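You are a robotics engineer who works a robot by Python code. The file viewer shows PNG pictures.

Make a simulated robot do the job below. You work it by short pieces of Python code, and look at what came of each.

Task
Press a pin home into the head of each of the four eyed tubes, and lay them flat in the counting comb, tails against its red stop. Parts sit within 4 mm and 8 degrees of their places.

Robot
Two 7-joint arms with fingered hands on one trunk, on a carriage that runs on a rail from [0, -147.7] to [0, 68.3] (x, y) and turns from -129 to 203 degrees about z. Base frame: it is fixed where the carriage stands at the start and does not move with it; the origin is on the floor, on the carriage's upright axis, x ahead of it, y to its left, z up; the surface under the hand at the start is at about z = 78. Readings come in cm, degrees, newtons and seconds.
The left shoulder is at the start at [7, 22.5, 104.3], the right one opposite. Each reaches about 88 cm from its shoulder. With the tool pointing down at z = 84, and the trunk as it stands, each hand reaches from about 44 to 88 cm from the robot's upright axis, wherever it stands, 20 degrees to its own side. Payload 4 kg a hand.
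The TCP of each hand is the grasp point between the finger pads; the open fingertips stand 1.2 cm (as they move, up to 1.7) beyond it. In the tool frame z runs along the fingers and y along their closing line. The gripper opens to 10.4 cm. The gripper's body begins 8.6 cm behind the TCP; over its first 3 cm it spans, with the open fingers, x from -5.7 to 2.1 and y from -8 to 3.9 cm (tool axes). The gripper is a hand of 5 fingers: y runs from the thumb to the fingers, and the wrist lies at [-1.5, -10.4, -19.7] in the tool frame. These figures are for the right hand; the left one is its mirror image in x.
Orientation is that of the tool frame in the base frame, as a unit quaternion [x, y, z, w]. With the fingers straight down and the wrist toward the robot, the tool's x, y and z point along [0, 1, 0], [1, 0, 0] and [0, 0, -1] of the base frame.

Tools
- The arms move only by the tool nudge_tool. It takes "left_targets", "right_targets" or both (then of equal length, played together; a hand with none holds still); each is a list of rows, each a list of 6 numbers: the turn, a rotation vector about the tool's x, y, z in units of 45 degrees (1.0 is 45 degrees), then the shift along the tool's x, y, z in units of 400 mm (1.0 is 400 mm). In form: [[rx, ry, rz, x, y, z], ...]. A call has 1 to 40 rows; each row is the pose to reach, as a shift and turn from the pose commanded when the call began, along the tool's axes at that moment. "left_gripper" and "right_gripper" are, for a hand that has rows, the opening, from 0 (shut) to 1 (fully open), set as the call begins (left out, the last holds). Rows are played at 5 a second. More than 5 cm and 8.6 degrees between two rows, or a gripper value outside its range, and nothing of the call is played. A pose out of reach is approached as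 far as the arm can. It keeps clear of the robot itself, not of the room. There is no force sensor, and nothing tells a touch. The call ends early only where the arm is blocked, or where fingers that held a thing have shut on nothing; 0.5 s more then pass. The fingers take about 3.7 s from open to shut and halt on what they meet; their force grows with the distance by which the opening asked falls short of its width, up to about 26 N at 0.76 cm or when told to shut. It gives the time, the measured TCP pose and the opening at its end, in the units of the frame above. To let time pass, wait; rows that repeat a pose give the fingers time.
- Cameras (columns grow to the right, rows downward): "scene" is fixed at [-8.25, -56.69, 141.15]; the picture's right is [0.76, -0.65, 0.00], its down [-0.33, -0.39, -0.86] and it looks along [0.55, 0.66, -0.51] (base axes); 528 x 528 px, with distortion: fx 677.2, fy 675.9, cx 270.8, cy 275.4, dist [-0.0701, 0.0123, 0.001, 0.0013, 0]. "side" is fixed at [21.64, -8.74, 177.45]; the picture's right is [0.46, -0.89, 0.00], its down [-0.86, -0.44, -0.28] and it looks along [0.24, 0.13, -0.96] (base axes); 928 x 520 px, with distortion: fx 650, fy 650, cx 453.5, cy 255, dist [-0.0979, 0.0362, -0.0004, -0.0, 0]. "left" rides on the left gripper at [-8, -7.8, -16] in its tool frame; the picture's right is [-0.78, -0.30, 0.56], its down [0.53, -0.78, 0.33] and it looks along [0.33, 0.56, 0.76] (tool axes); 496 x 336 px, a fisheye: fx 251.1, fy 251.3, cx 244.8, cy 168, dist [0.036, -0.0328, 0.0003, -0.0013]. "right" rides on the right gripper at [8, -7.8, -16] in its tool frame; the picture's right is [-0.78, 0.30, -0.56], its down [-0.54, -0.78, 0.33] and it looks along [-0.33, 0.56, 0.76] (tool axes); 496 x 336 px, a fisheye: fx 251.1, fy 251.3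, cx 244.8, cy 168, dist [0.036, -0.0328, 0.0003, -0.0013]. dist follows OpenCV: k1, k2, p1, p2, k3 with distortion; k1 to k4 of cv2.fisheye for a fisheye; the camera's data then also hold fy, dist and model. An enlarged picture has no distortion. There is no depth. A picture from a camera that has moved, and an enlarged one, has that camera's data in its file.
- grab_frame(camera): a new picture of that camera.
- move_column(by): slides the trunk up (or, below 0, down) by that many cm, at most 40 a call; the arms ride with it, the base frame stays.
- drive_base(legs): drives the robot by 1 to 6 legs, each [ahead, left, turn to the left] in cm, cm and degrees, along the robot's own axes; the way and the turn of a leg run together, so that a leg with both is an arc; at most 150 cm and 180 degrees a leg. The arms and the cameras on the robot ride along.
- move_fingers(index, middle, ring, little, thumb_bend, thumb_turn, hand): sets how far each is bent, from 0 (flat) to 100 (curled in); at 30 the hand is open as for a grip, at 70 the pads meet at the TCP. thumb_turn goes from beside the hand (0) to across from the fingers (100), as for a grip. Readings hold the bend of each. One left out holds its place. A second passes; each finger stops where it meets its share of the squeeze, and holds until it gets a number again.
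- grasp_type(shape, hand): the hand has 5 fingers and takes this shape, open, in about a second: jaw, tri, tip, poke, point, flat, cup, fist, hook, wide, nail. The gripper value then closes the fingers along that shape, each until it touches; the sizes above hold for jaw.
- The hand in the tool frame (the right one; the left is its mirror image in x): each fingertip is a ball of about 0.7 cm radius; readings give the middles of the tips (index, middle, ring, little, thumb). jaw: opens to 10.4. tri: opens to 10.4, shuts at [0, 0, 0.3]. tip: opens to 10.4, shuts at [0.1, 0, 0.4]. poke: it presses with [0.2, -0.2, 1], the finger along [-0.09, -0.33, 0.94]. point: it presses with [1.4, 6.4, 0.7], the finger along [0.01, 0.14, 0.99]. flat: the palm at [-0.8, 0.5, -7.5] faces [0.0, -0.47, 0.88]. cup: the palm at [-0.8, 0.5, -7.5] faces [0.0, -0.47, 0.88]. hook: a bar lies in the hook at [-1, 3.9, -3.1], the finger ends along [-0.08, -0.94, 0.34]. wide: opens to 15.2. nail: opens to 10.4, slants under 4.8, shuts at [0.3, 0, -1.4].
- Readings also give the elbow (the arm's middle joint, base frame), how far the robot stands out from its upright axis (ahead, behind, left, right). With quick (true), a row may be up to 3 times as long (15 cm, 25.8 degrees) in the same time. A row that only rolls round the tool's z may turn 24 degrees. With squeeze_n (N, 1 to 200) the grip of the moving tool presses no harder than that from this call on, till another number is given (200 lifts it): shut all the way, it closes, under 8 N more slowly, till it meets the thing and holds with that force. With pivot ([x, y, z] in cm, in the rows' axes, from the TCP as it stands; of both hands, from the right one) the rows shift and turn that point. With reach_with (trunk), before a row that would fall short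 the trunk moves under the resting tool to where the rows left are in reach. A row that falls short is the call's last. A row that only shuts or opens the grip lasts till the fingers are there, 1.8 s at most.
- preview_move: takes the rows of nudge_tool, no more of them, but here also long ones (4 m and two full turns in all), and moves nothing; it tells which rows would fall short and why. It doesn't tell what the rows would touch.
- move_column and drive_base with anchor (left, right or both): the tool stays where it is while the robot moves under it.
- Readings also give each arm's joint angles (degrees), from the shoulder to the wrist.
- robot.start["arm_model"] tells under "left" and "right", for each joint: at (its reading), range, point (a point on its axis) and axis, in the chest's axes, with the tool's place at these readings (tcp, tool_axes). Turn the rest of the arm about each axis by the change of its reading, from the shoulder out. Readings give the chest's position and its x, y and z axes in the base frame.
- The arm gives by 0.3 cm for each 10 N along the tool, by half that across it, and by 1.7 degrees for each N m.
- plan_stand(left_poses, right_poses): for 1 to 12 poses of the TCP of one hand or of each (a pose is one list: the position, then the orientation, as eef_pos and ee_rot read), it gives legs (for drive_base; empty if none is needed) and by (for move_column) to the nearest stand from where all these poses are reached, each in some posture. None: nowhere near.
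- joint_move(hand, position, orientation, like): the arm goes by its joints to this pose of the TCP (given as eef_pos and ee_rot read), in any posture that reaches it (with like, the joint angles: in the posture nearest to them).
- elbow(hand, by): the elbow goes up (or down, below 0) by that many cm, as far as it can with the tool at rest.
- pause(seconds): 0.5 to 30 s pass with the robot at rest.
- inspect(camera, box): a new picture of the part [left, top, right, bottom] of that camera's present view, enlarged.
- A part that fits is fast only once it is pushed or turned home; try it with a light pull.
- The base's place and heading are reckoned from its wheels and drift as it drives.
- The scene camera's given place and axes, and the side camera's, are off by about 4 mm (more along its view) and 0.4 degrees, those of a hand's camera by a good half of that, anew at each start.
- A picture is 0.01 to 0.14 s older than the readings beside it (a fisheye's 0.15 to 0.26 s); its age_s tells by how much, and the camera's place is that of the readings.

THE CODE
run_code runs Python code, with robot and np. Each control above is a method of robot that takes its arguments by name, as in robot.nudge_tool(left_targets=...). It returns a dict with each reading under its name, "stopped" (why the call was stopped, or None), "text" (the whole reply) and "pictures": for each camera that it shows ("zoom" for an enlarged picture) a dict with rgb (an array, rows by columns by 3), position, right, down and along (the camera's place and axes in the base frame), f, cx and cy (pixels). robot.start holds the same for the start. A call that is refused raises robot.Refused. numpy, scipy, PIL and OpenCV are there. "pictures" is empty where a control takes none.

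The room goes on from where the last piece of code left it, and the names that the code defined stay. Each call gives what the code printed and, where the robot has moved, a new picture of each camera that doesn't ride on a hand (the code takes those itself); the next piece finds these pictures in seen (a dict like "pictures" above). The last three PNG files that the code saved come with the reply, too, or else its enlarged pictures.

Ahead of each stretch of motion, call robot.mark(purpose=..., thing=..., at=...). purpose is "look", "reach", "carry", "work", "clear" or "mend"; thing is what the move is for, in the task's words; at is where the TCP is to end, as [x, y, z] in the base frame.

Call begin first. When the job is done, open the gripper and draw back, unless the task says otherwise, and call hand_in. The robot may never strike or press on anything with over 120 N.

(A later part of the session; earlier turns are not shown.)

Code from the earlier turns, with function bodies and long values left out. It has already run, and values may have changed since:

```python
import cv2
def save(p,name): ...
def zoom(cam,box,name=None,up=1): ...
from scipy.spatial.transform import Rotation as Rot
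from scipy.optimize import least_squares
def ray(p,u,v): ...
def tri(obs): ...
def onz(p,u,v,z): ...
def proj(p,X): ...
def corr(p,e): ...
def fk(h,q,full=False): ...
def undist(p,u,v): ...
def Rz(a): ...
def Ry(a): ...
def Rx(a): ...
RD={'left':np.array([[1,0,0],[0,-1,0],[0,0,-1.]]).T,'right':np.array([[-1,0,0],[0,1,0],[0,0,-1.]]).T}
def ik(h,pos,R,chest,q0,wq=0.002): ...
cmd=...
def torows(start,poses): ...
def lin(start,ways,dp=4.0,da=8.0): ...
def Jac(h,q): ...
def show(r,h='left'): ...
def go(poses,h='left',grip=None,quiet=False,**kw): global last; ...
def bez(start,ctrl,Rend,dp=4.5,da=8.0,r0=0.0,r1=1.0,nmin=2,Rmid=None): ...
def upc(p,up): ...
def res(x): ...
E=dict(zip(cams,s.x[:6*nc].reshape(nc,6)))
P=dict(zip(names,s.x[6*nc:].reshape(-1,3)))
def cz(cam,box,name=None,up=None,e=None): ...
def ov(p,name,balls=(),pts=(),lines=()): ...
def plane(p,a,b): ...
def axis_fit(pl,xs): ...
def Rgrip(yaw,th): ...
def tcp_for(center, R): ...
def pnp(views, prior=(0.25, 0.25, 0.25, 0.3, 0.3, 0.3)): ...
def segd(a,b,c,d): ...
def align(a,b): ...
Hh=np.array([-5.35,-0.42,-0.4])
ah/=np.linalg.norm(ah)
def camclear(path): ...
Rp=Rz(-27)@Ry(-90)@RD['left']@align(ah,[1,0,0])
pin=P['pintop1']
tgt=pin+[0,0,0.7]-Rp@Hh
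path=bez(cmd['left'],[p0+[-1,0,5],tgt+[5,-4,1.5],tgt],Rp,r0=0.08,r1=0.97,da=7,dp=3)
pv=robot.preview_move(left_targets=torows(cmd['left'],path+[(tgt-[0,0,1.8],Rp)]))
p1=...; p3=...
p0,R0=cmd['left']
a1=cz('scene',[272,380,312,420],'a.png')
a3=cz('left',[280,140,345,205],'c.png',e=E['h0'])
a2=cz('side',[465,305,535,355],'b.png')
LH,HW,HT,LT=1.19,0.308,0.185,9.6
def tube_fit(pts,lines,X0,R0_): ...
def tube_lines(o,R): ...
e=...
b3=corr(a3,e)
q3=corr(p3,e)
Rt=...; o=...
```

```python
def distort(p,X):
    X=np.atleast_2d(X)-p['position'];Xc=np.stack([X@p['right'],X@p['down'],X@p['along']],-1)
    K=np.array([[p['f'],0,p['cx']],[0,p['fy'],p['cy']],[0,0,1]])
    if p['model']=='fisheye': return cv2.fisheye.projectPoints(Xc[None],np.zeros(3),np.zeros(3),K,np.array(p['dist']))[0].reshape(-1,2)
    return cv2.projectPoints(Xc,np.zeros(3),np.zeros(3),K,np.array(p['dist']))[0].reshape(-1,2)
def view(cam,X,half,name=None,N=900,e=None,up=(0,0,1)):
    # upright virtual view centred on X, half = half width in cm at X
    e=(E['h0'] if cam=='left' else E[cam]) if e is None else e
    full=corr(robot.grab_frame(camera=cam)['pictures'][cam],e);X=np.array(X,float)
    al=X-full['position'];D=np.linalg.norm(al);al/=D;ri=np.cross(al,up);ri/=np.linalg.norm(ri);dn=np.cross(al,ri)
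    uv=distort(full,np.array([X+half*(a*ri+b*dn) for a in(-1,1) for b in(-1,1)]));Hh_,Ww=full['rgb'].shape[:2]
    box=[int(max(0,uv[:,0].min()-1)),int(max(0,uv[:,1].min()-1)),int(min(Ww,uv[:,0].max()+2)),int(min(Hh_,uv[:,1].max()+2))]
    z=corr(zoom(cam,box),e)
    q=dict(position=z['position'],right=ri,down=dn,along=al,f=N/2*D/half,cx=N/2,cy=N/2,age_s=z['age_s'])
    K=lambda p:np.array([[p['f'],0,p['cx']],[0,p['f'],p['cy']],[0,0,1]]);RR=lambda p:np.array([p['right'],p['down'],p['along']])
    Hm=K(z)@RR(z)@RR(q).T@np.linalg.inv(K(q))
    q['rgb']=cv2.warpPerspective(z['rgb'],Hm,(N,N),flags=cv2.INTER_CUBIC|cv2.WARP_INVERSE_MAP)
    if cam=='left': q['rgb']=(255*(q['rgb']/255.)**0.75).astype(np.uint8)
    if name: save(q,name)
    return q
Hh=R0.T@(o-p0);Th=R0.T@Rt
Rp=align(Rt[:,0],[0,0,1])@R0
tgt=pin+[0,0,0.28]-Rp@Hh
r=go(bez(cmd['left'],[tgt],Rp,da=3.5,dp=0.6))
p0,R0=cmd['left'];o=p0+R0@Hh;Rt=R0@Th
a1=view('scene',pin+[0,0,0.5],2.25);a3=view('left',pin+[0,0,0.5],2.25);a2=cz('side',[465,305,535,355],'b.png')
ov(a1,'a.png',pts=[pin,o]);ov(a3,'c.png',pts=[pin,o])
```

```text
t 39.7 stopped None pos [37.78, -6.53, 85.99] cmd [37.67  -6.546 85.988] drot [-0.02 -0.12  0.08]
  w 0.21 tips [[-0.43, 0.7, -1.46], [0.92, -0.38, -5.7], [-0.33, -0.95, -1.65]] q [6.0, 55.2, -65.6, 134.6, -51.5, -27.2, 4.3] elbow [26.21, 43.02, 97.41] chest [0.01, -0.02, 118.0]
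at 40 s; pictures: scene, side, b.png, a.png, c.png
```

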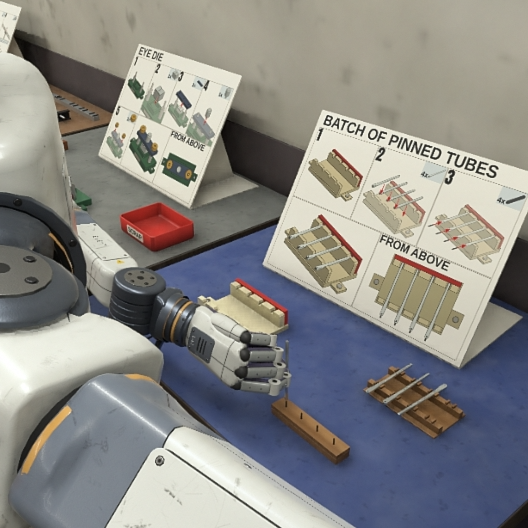

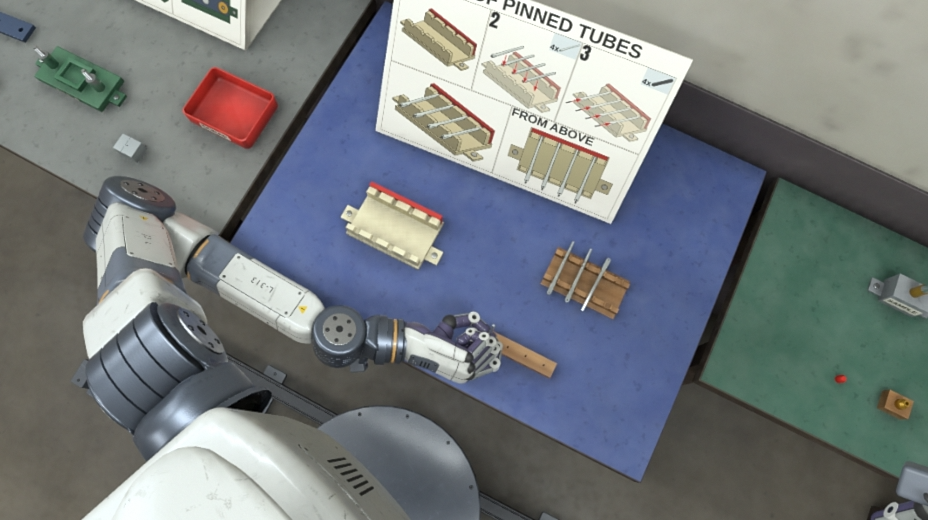

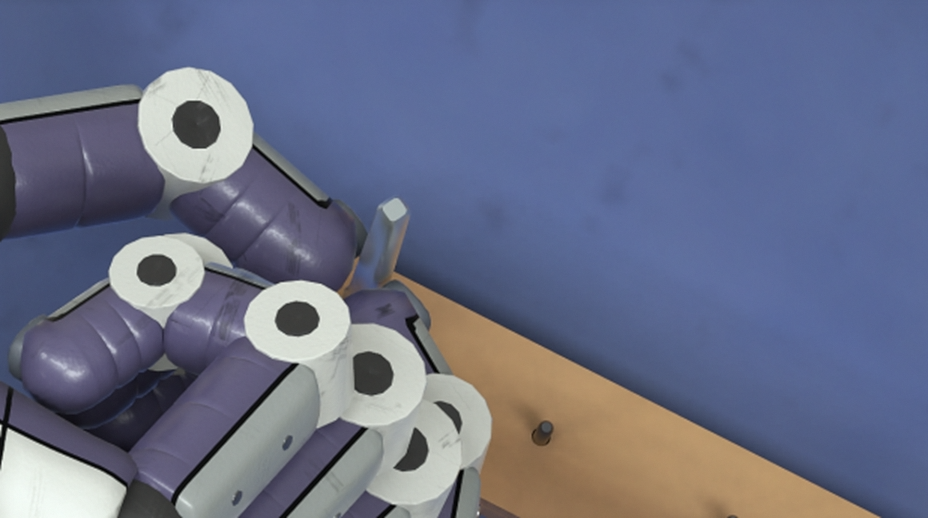

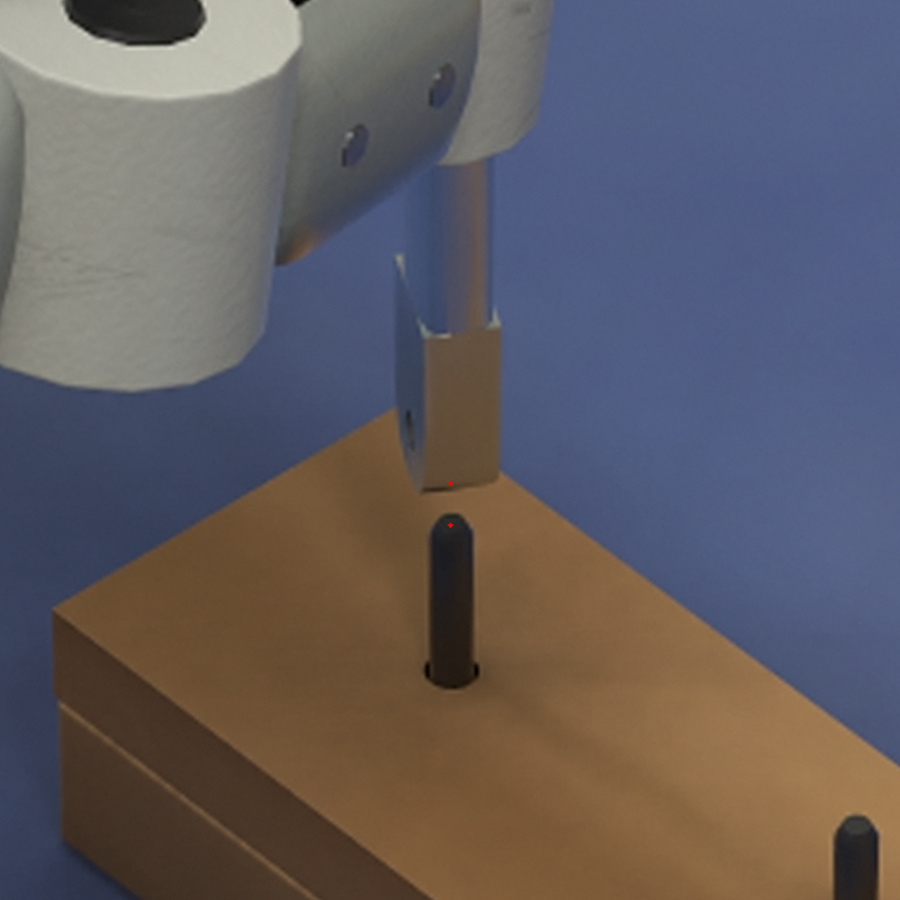

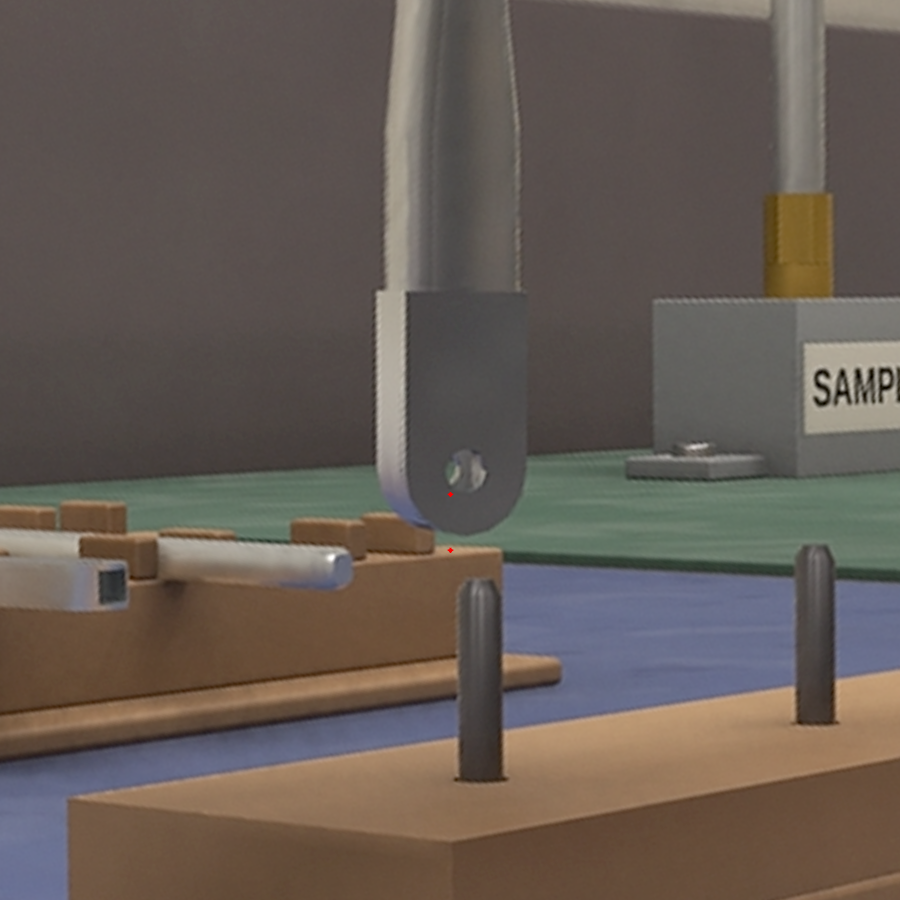

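```python
def lat(a1,d1,a3,d3):
    return np.r_[np.linalg.solve(np.array([a1['right'][:2],a3['right'][:2]]),[d1/200,d3/200]),0]
d=lat(a1,3.5,a3,28.5);print(d)
def step(ds,**kw):
    global p0,R0
    p,R=cmd['left'];r=go([(p+np.array(d,float),R) for d in ds],**kw);p0,R0=cmd['left'];return r
def look(X,half=2.25):
    global a1,a3
    a1=view('scene',X,half,'a.png');a3=view('left',X,half,'c.png')
r=step([d+[0,0,-0.1]]);look(pin+[0,0,0.5])
```

```text
[-0.085 -0.121  0.   ]
t 40.1 stopped None pos [37.7, -6.74, 85.86] cmd [37.585 -6.667 85.888] drot [-0.02 -0.12  0.08]
  w 0.21 tips [[-0.43, 0.7, -1.46], [0.92, -0.38, -5.7], [-0.33, -0.95, -1.65]] q [5.9, 54.8, -65.8, 134.5, -51.6, -27.3, 4.0] elbow [26.23, 42.61, 97.25] chest [-0.0, -0.02, 118.0]
at 40 s; pictures: scene, side, a.png, c.png
```

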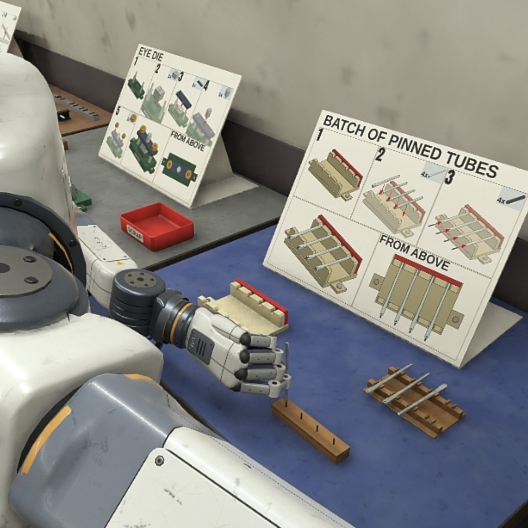

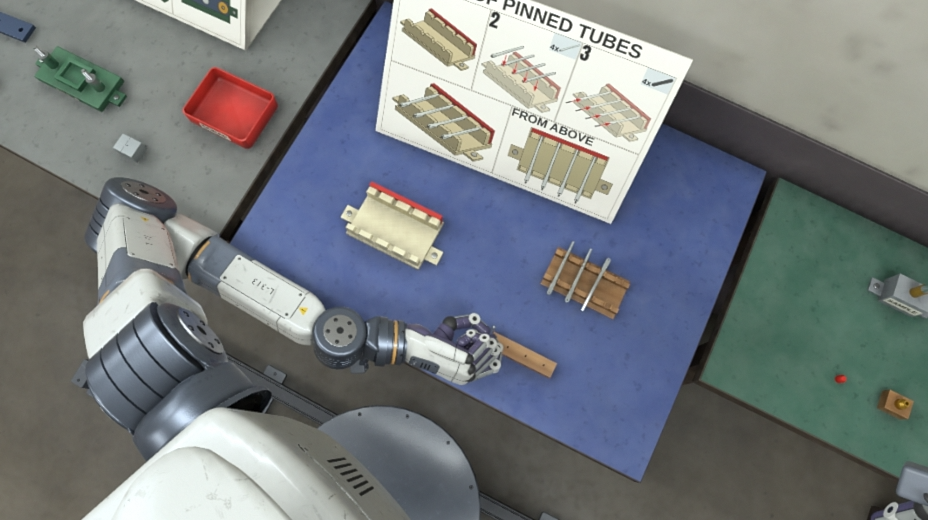

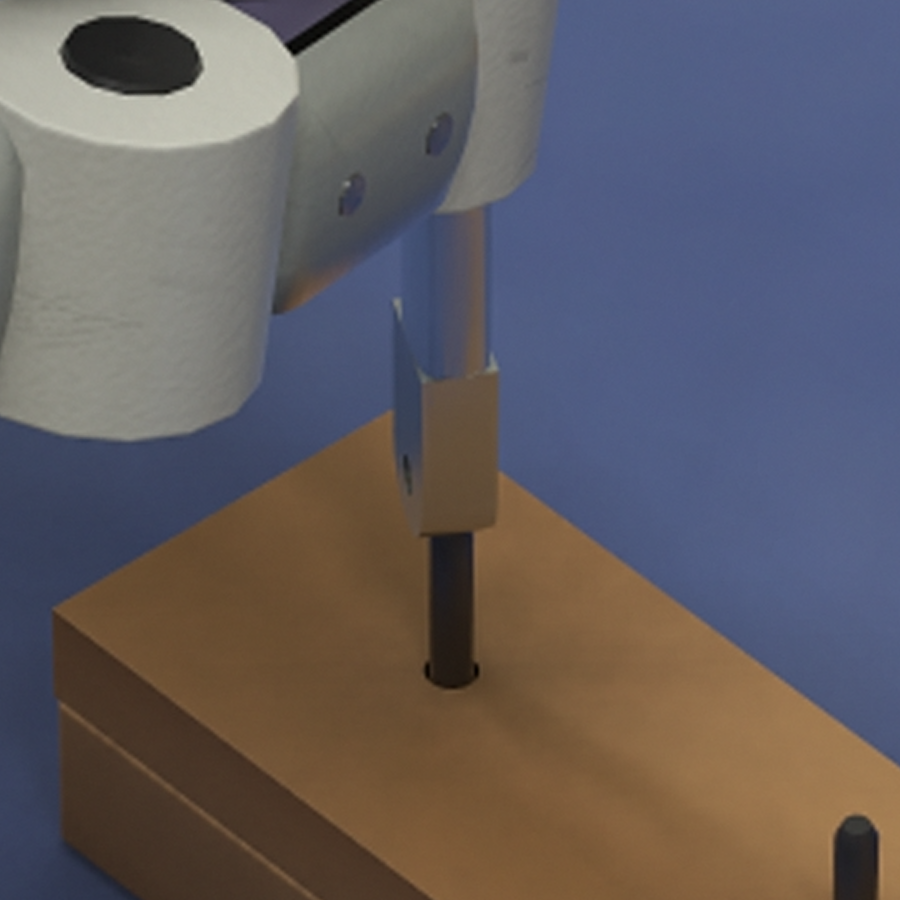

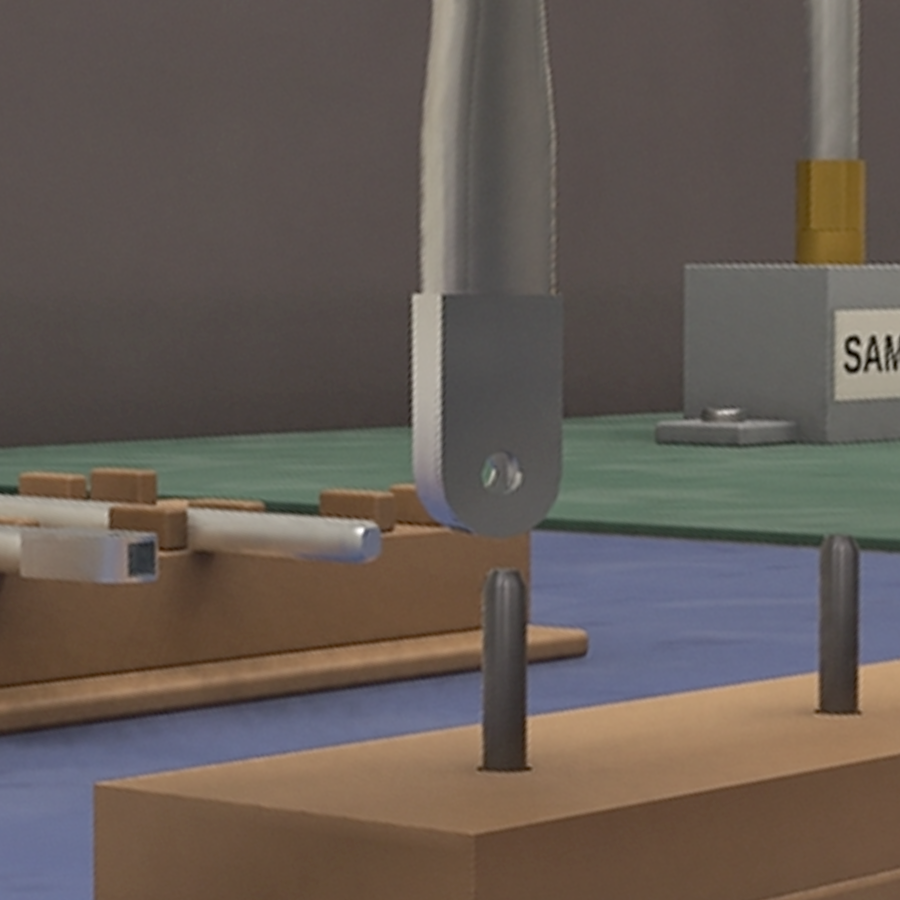

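```python
r=robot.pause(seconds=0.5);show(r);look(pin+[0,0,0.5])
```

```text
t 40.6 stopped None pos [37.7, -6.75, 85.88] cmd [37.585 -6.667 85.888] drot [-0.02 -0.12  0.08]
  w 0.21 tips [[-0.43, 0.7, -1.46], [0.92, -0.38, -5.7], [-0.33, -0.95, -1.65]] q [5.9, 54.8, -65.8, 134.5, -51.6, -27.3, 4.0] elbow [26.23, 42.61, 97.25] chest [-0.0, -0.02, 118.0]
at 41 s; pictures: scene, side, a.png, c.png
```

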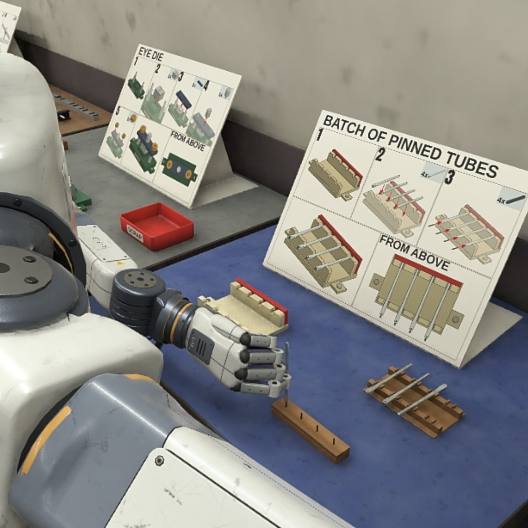

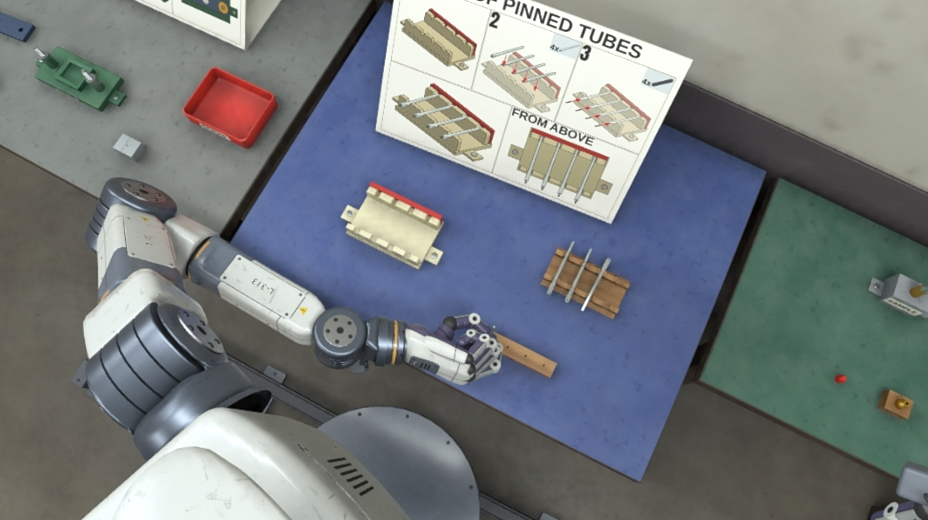

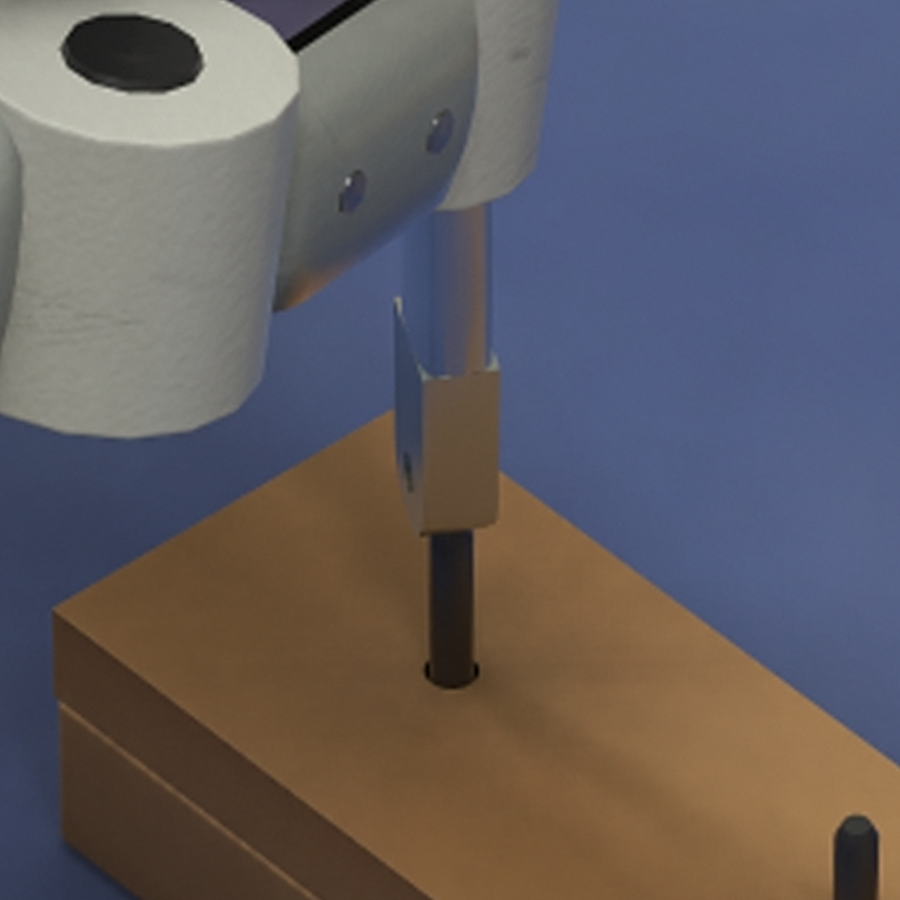

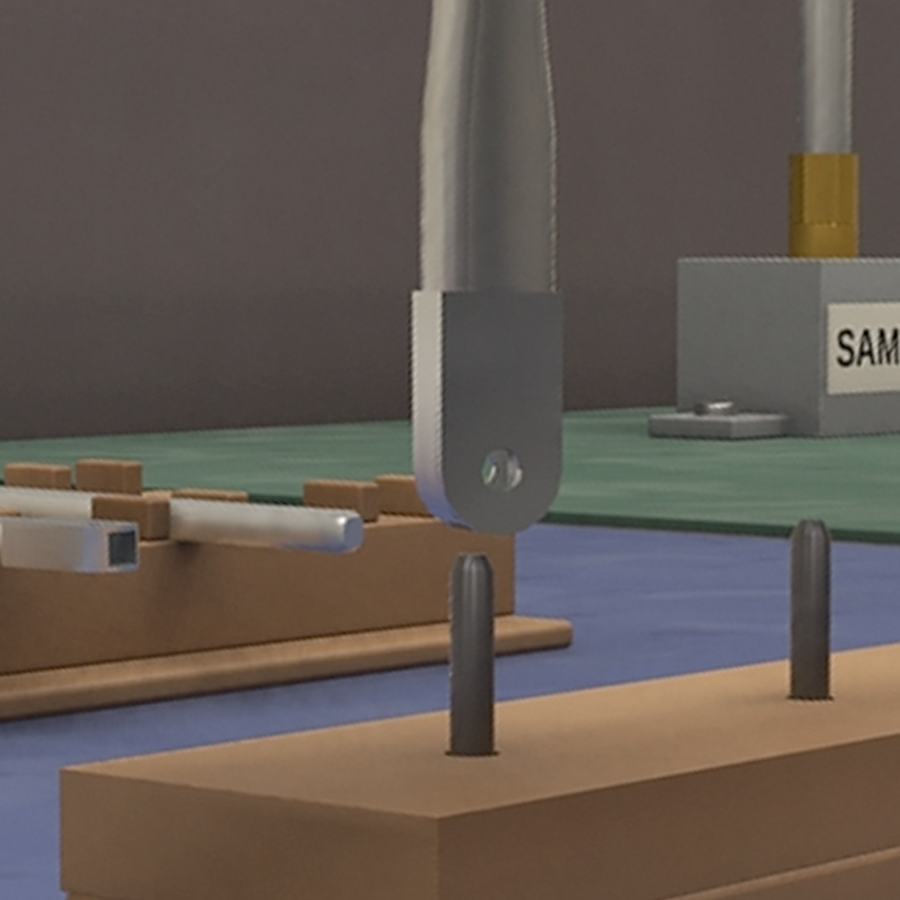

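```python
d=lat(a1,4.5,a3,-13);print(d)
r=step([d+[0,0,-0.03]]);r=robot.pause(seconds=0.5);look(pin+[0,0,0.5])
```

```text
[0.058 0.032 0.   ]
t 41.1 stopped None pos [37.65, -6.56, 85.89] cmd [37.643 -6.636 85.858] drot [-0.11 -0.1   0.01]
  w 0.21 tips [[-0.43, 0.7, -1.46], [0.92, -0.38, -5.7], [-0.33, -0.95, -1.65]] q [5.9, 54.9, -65.7, 134.5, -51.7, -27.2, 4.2] elbow [26.02, 42.99, 97.16] chest [-0.0, -0.02, 118.0]
at 42 s; pictures: scene, side, a.png, c.png
```

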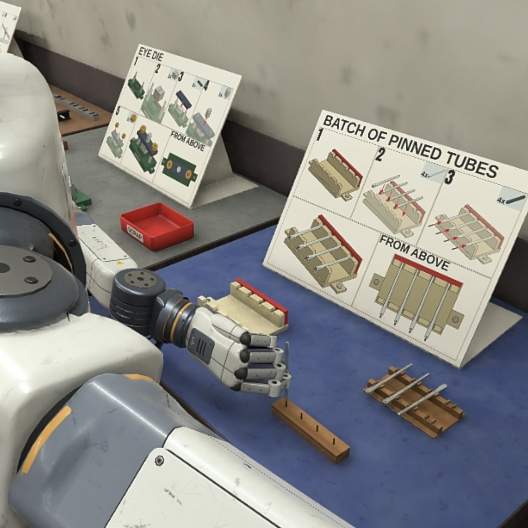

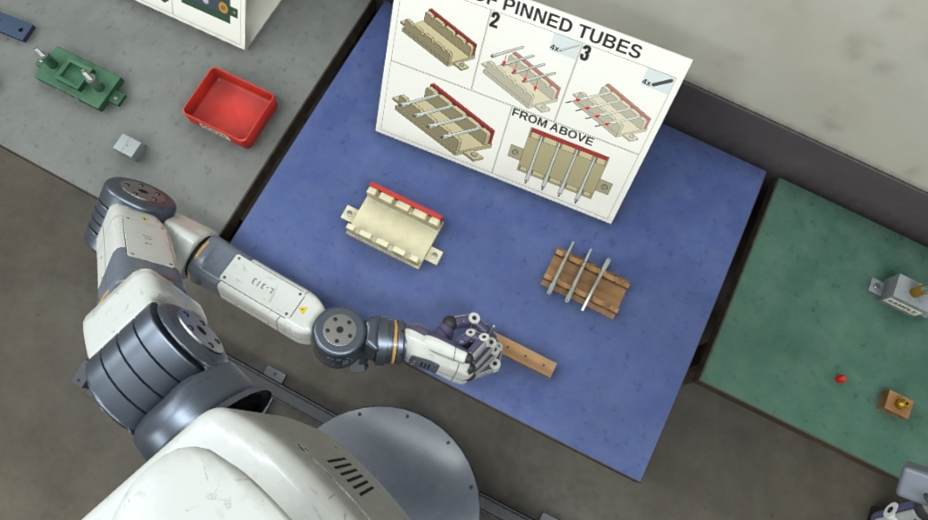

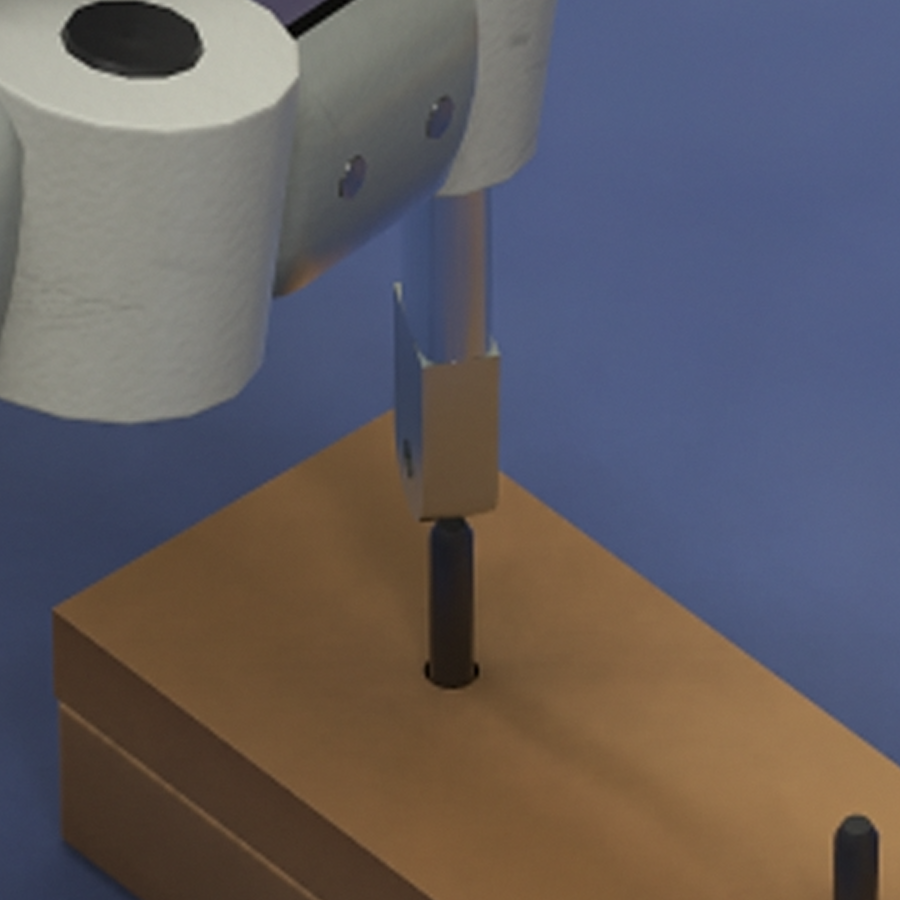

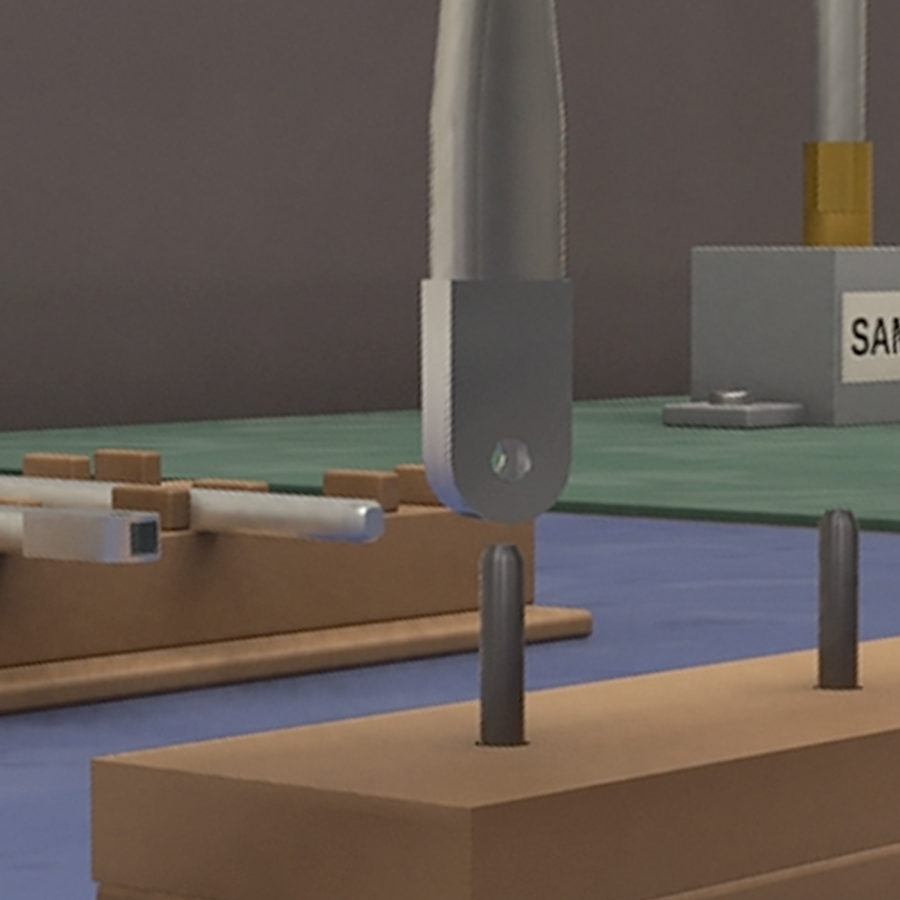

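```python
d=lat(a1,4,a3,2.5);print(d)
robot.mark(purpose='work',thing='first pin into the head of the eyed tube',at=list(map(float,cmd['left'][0]+[0,0,-1.1])))
r=step([d+[0,0,-0.1],d+[0,0,-0.22],d+[0,0,-0.4]]);r=robot.pause(seconds=0.5);look(pin+[0,0,0.5])
```

```text
[ 0.005 -0.025  0.   ]
t 42.4 stopped None pos [37.6, -6.6, 85.5] cmd [37.648 -6.661 85.458] drot [ 0.05 -0.14 -0.01]
  w 0.21 tips [[-0.43, 0.7, -1.46], [0.92, -0.38, -5.7], [-0.33, -0.95, -1.65]] q [5.4, 54.7, -65.3, 133.8, -52.5, -26.7, 4.8] elbow [26.08, 42.83, 97.11] chest [-0.0, -0.02, 118.0]
at 43 s; pictures: scene, side, a.png, c.png
```

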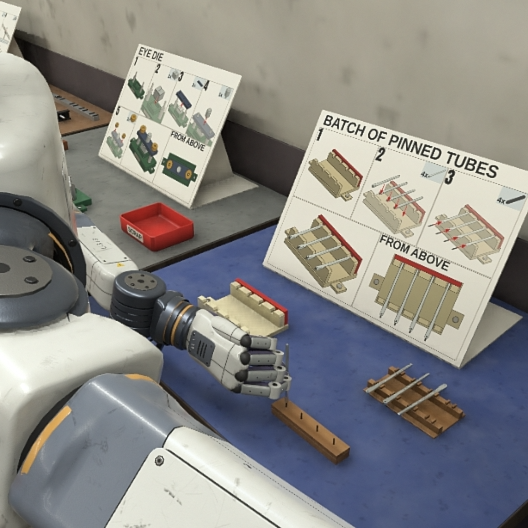

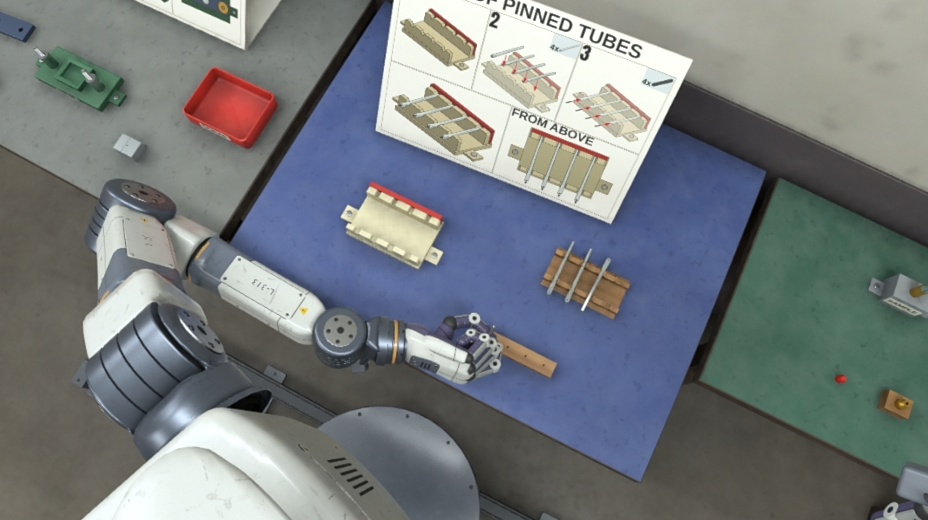

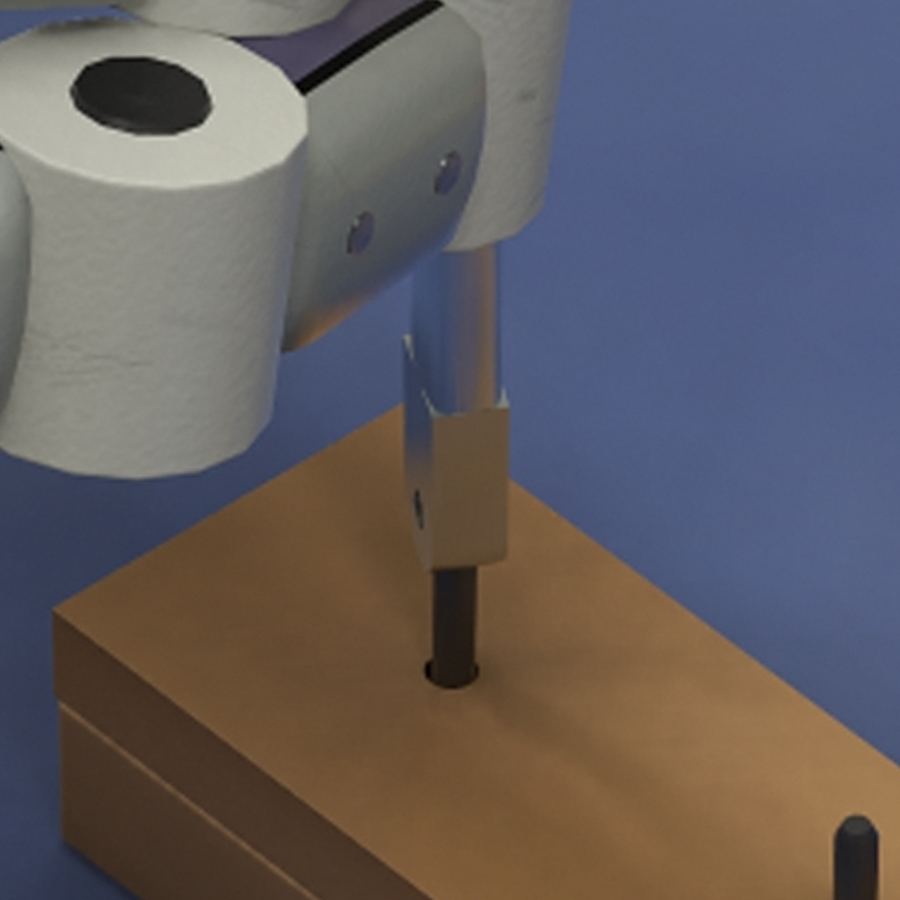

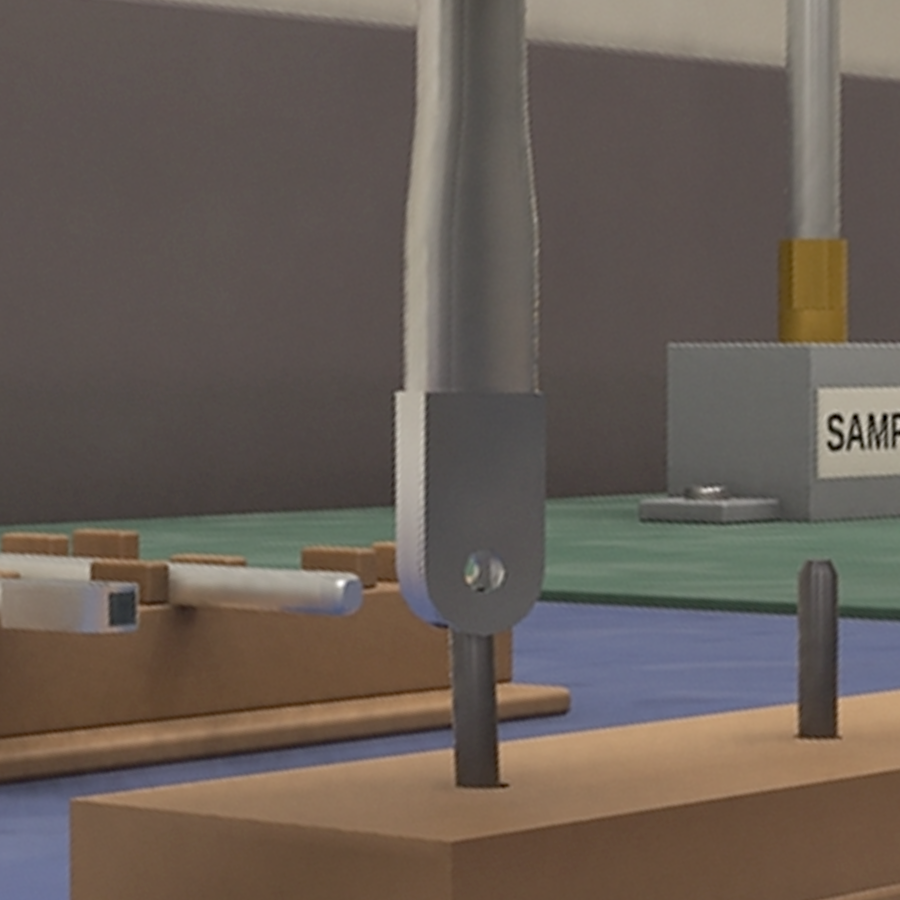

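```python
d=lat(a1,-3,a3,8);print(d)
r=step([d+[0,0,-0.15],d+[0,0,-0.35],d+[0,0,-0.55],d+[0,0,-0.76]]);r=robot.pause(seconds=0.5);show(r);look(pin+[0,0,0.5])
```

```text
[-0.037 -0.018  0.   ]
t 44.0 stopped None pos [37.49, -6.75, 84.77] cmd [37.611 -6.679 84.698] drot [-0.11 -0.1   0.01]
  w 0.21 tips [[-0.43, 0.7, -1.46], [0.92, -0.38, -5.7], [-0.28, -0.89, -1.49]] q [4.1, 53.9, -64.7, 132.6, -54.7, -25.9, 6.1] elbow [25.69, 42.97, 96.61] chest [-0.02, -0.01, 118.0]
t 44.5 stopped None pos [37.5, -6.75, 84.75] cmd [37.611 -6.679 84.698] drot [-0.11 -0.1   0.01]
  w 0.2 tips [[-0.43, 0.7, -1.46], [0.92, -0.38, -5.7], [-0.36, -0.92, -1.73]] q [4.0, 53.9, -64.7, 132.5, -54.7, -25.9, 6.1] elbow [25.41, 42.57, 96.62] chest [-0.01, -0.01, 118.0]
at 45 s; pictures: scene, side, a.png, c.png
```

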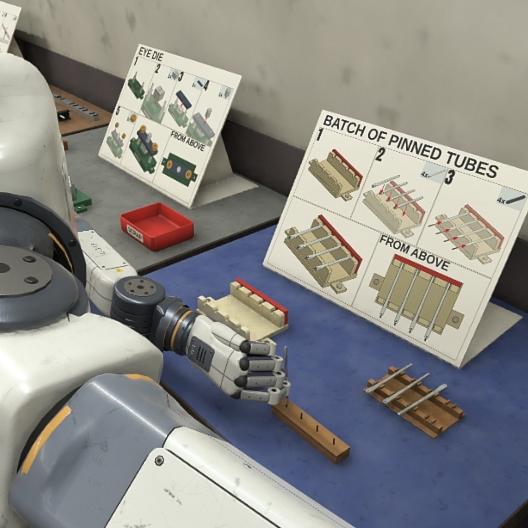

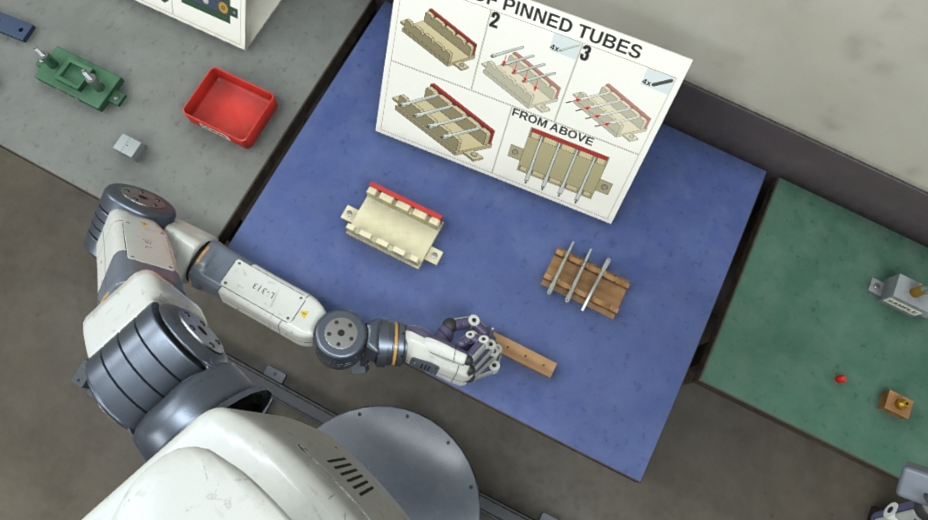

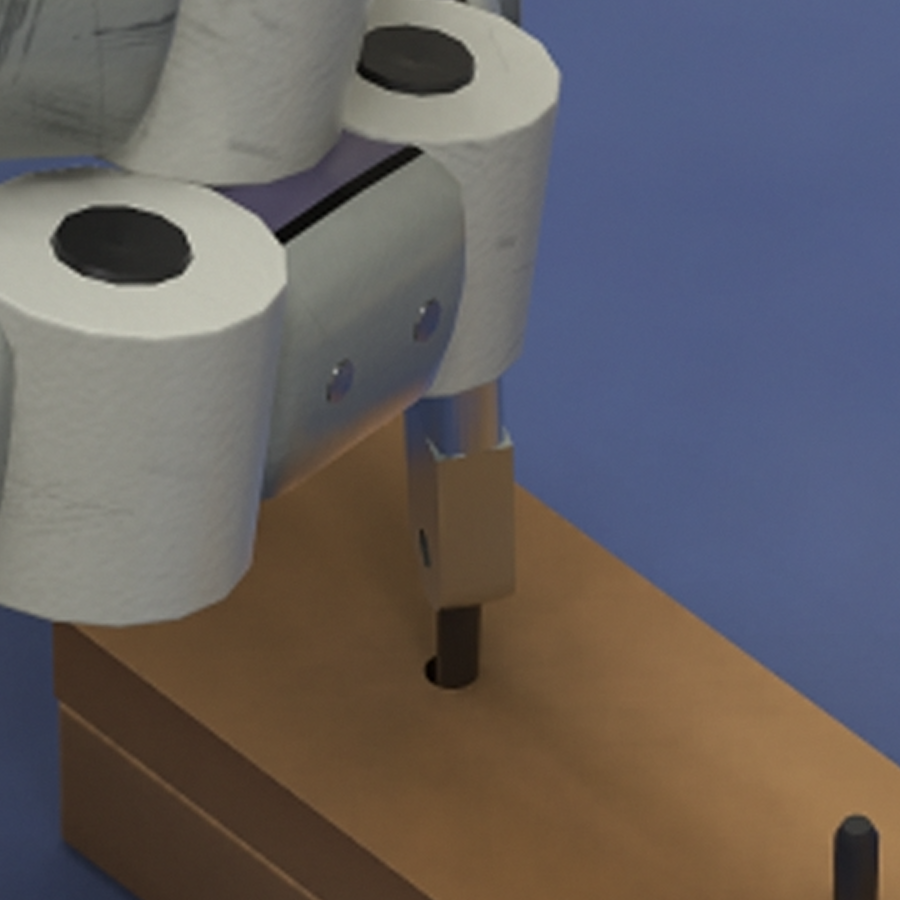

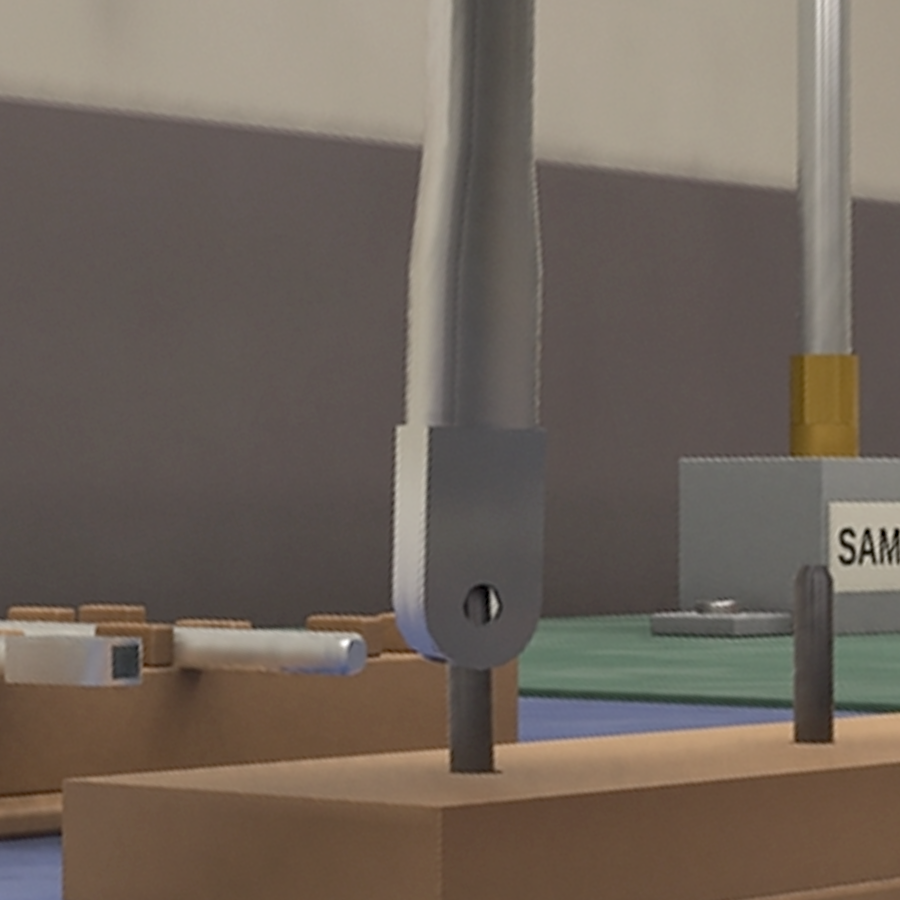

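```python
b0=cz('side',[465,305,535,355],'a.png')
r=go([tuple(cmd['left'])],grip=0.0,squeeze_n=14);r=robot.pause(seconds=0.5);show(r)
b1=cz('side',[465,305,535,355],'b.png');a3=view('left',pin+[0,0,2.0],3.6,'c.png')
```

```text
t 45.5 stopped None pos [37.46, -6.79, 84.78] cmd [37.611 -6.679 84.698] drot [-0.11 -0.1   0.01]
  w 0.04 tips [[-0.78, 0.7, -1.3], [0.9, -0.25, -5.65], [-0.28, -0.87, -1.39]] q [4.0, 53.9, -64.7, 132.6, -54.8, -25.9, 6.2] elbow [25.41, 42.57, 96.62] chest [-0.02, -0.03, 118.0]
t 46.0 stopped None pos [37.42, -6.67, 84.61] cmd [37.611 -6.679 84.698] drot [-0.11 -0.1   0.01]
  w 0.04 tips [[-0.68, 0.72, -1.25], [0.89, -0.17, -5.83], [-0.22, -0.79, -1.58]] q [3.9, 53.8, -64.6, 132.5, -54.9, -25.8, 6.3] elbow [25.54, 42.78, 96.57] chest [-0.02, -0.02, 118.0]
at 46 s; pictures: scene, side, a.png, b.png, c.png
```

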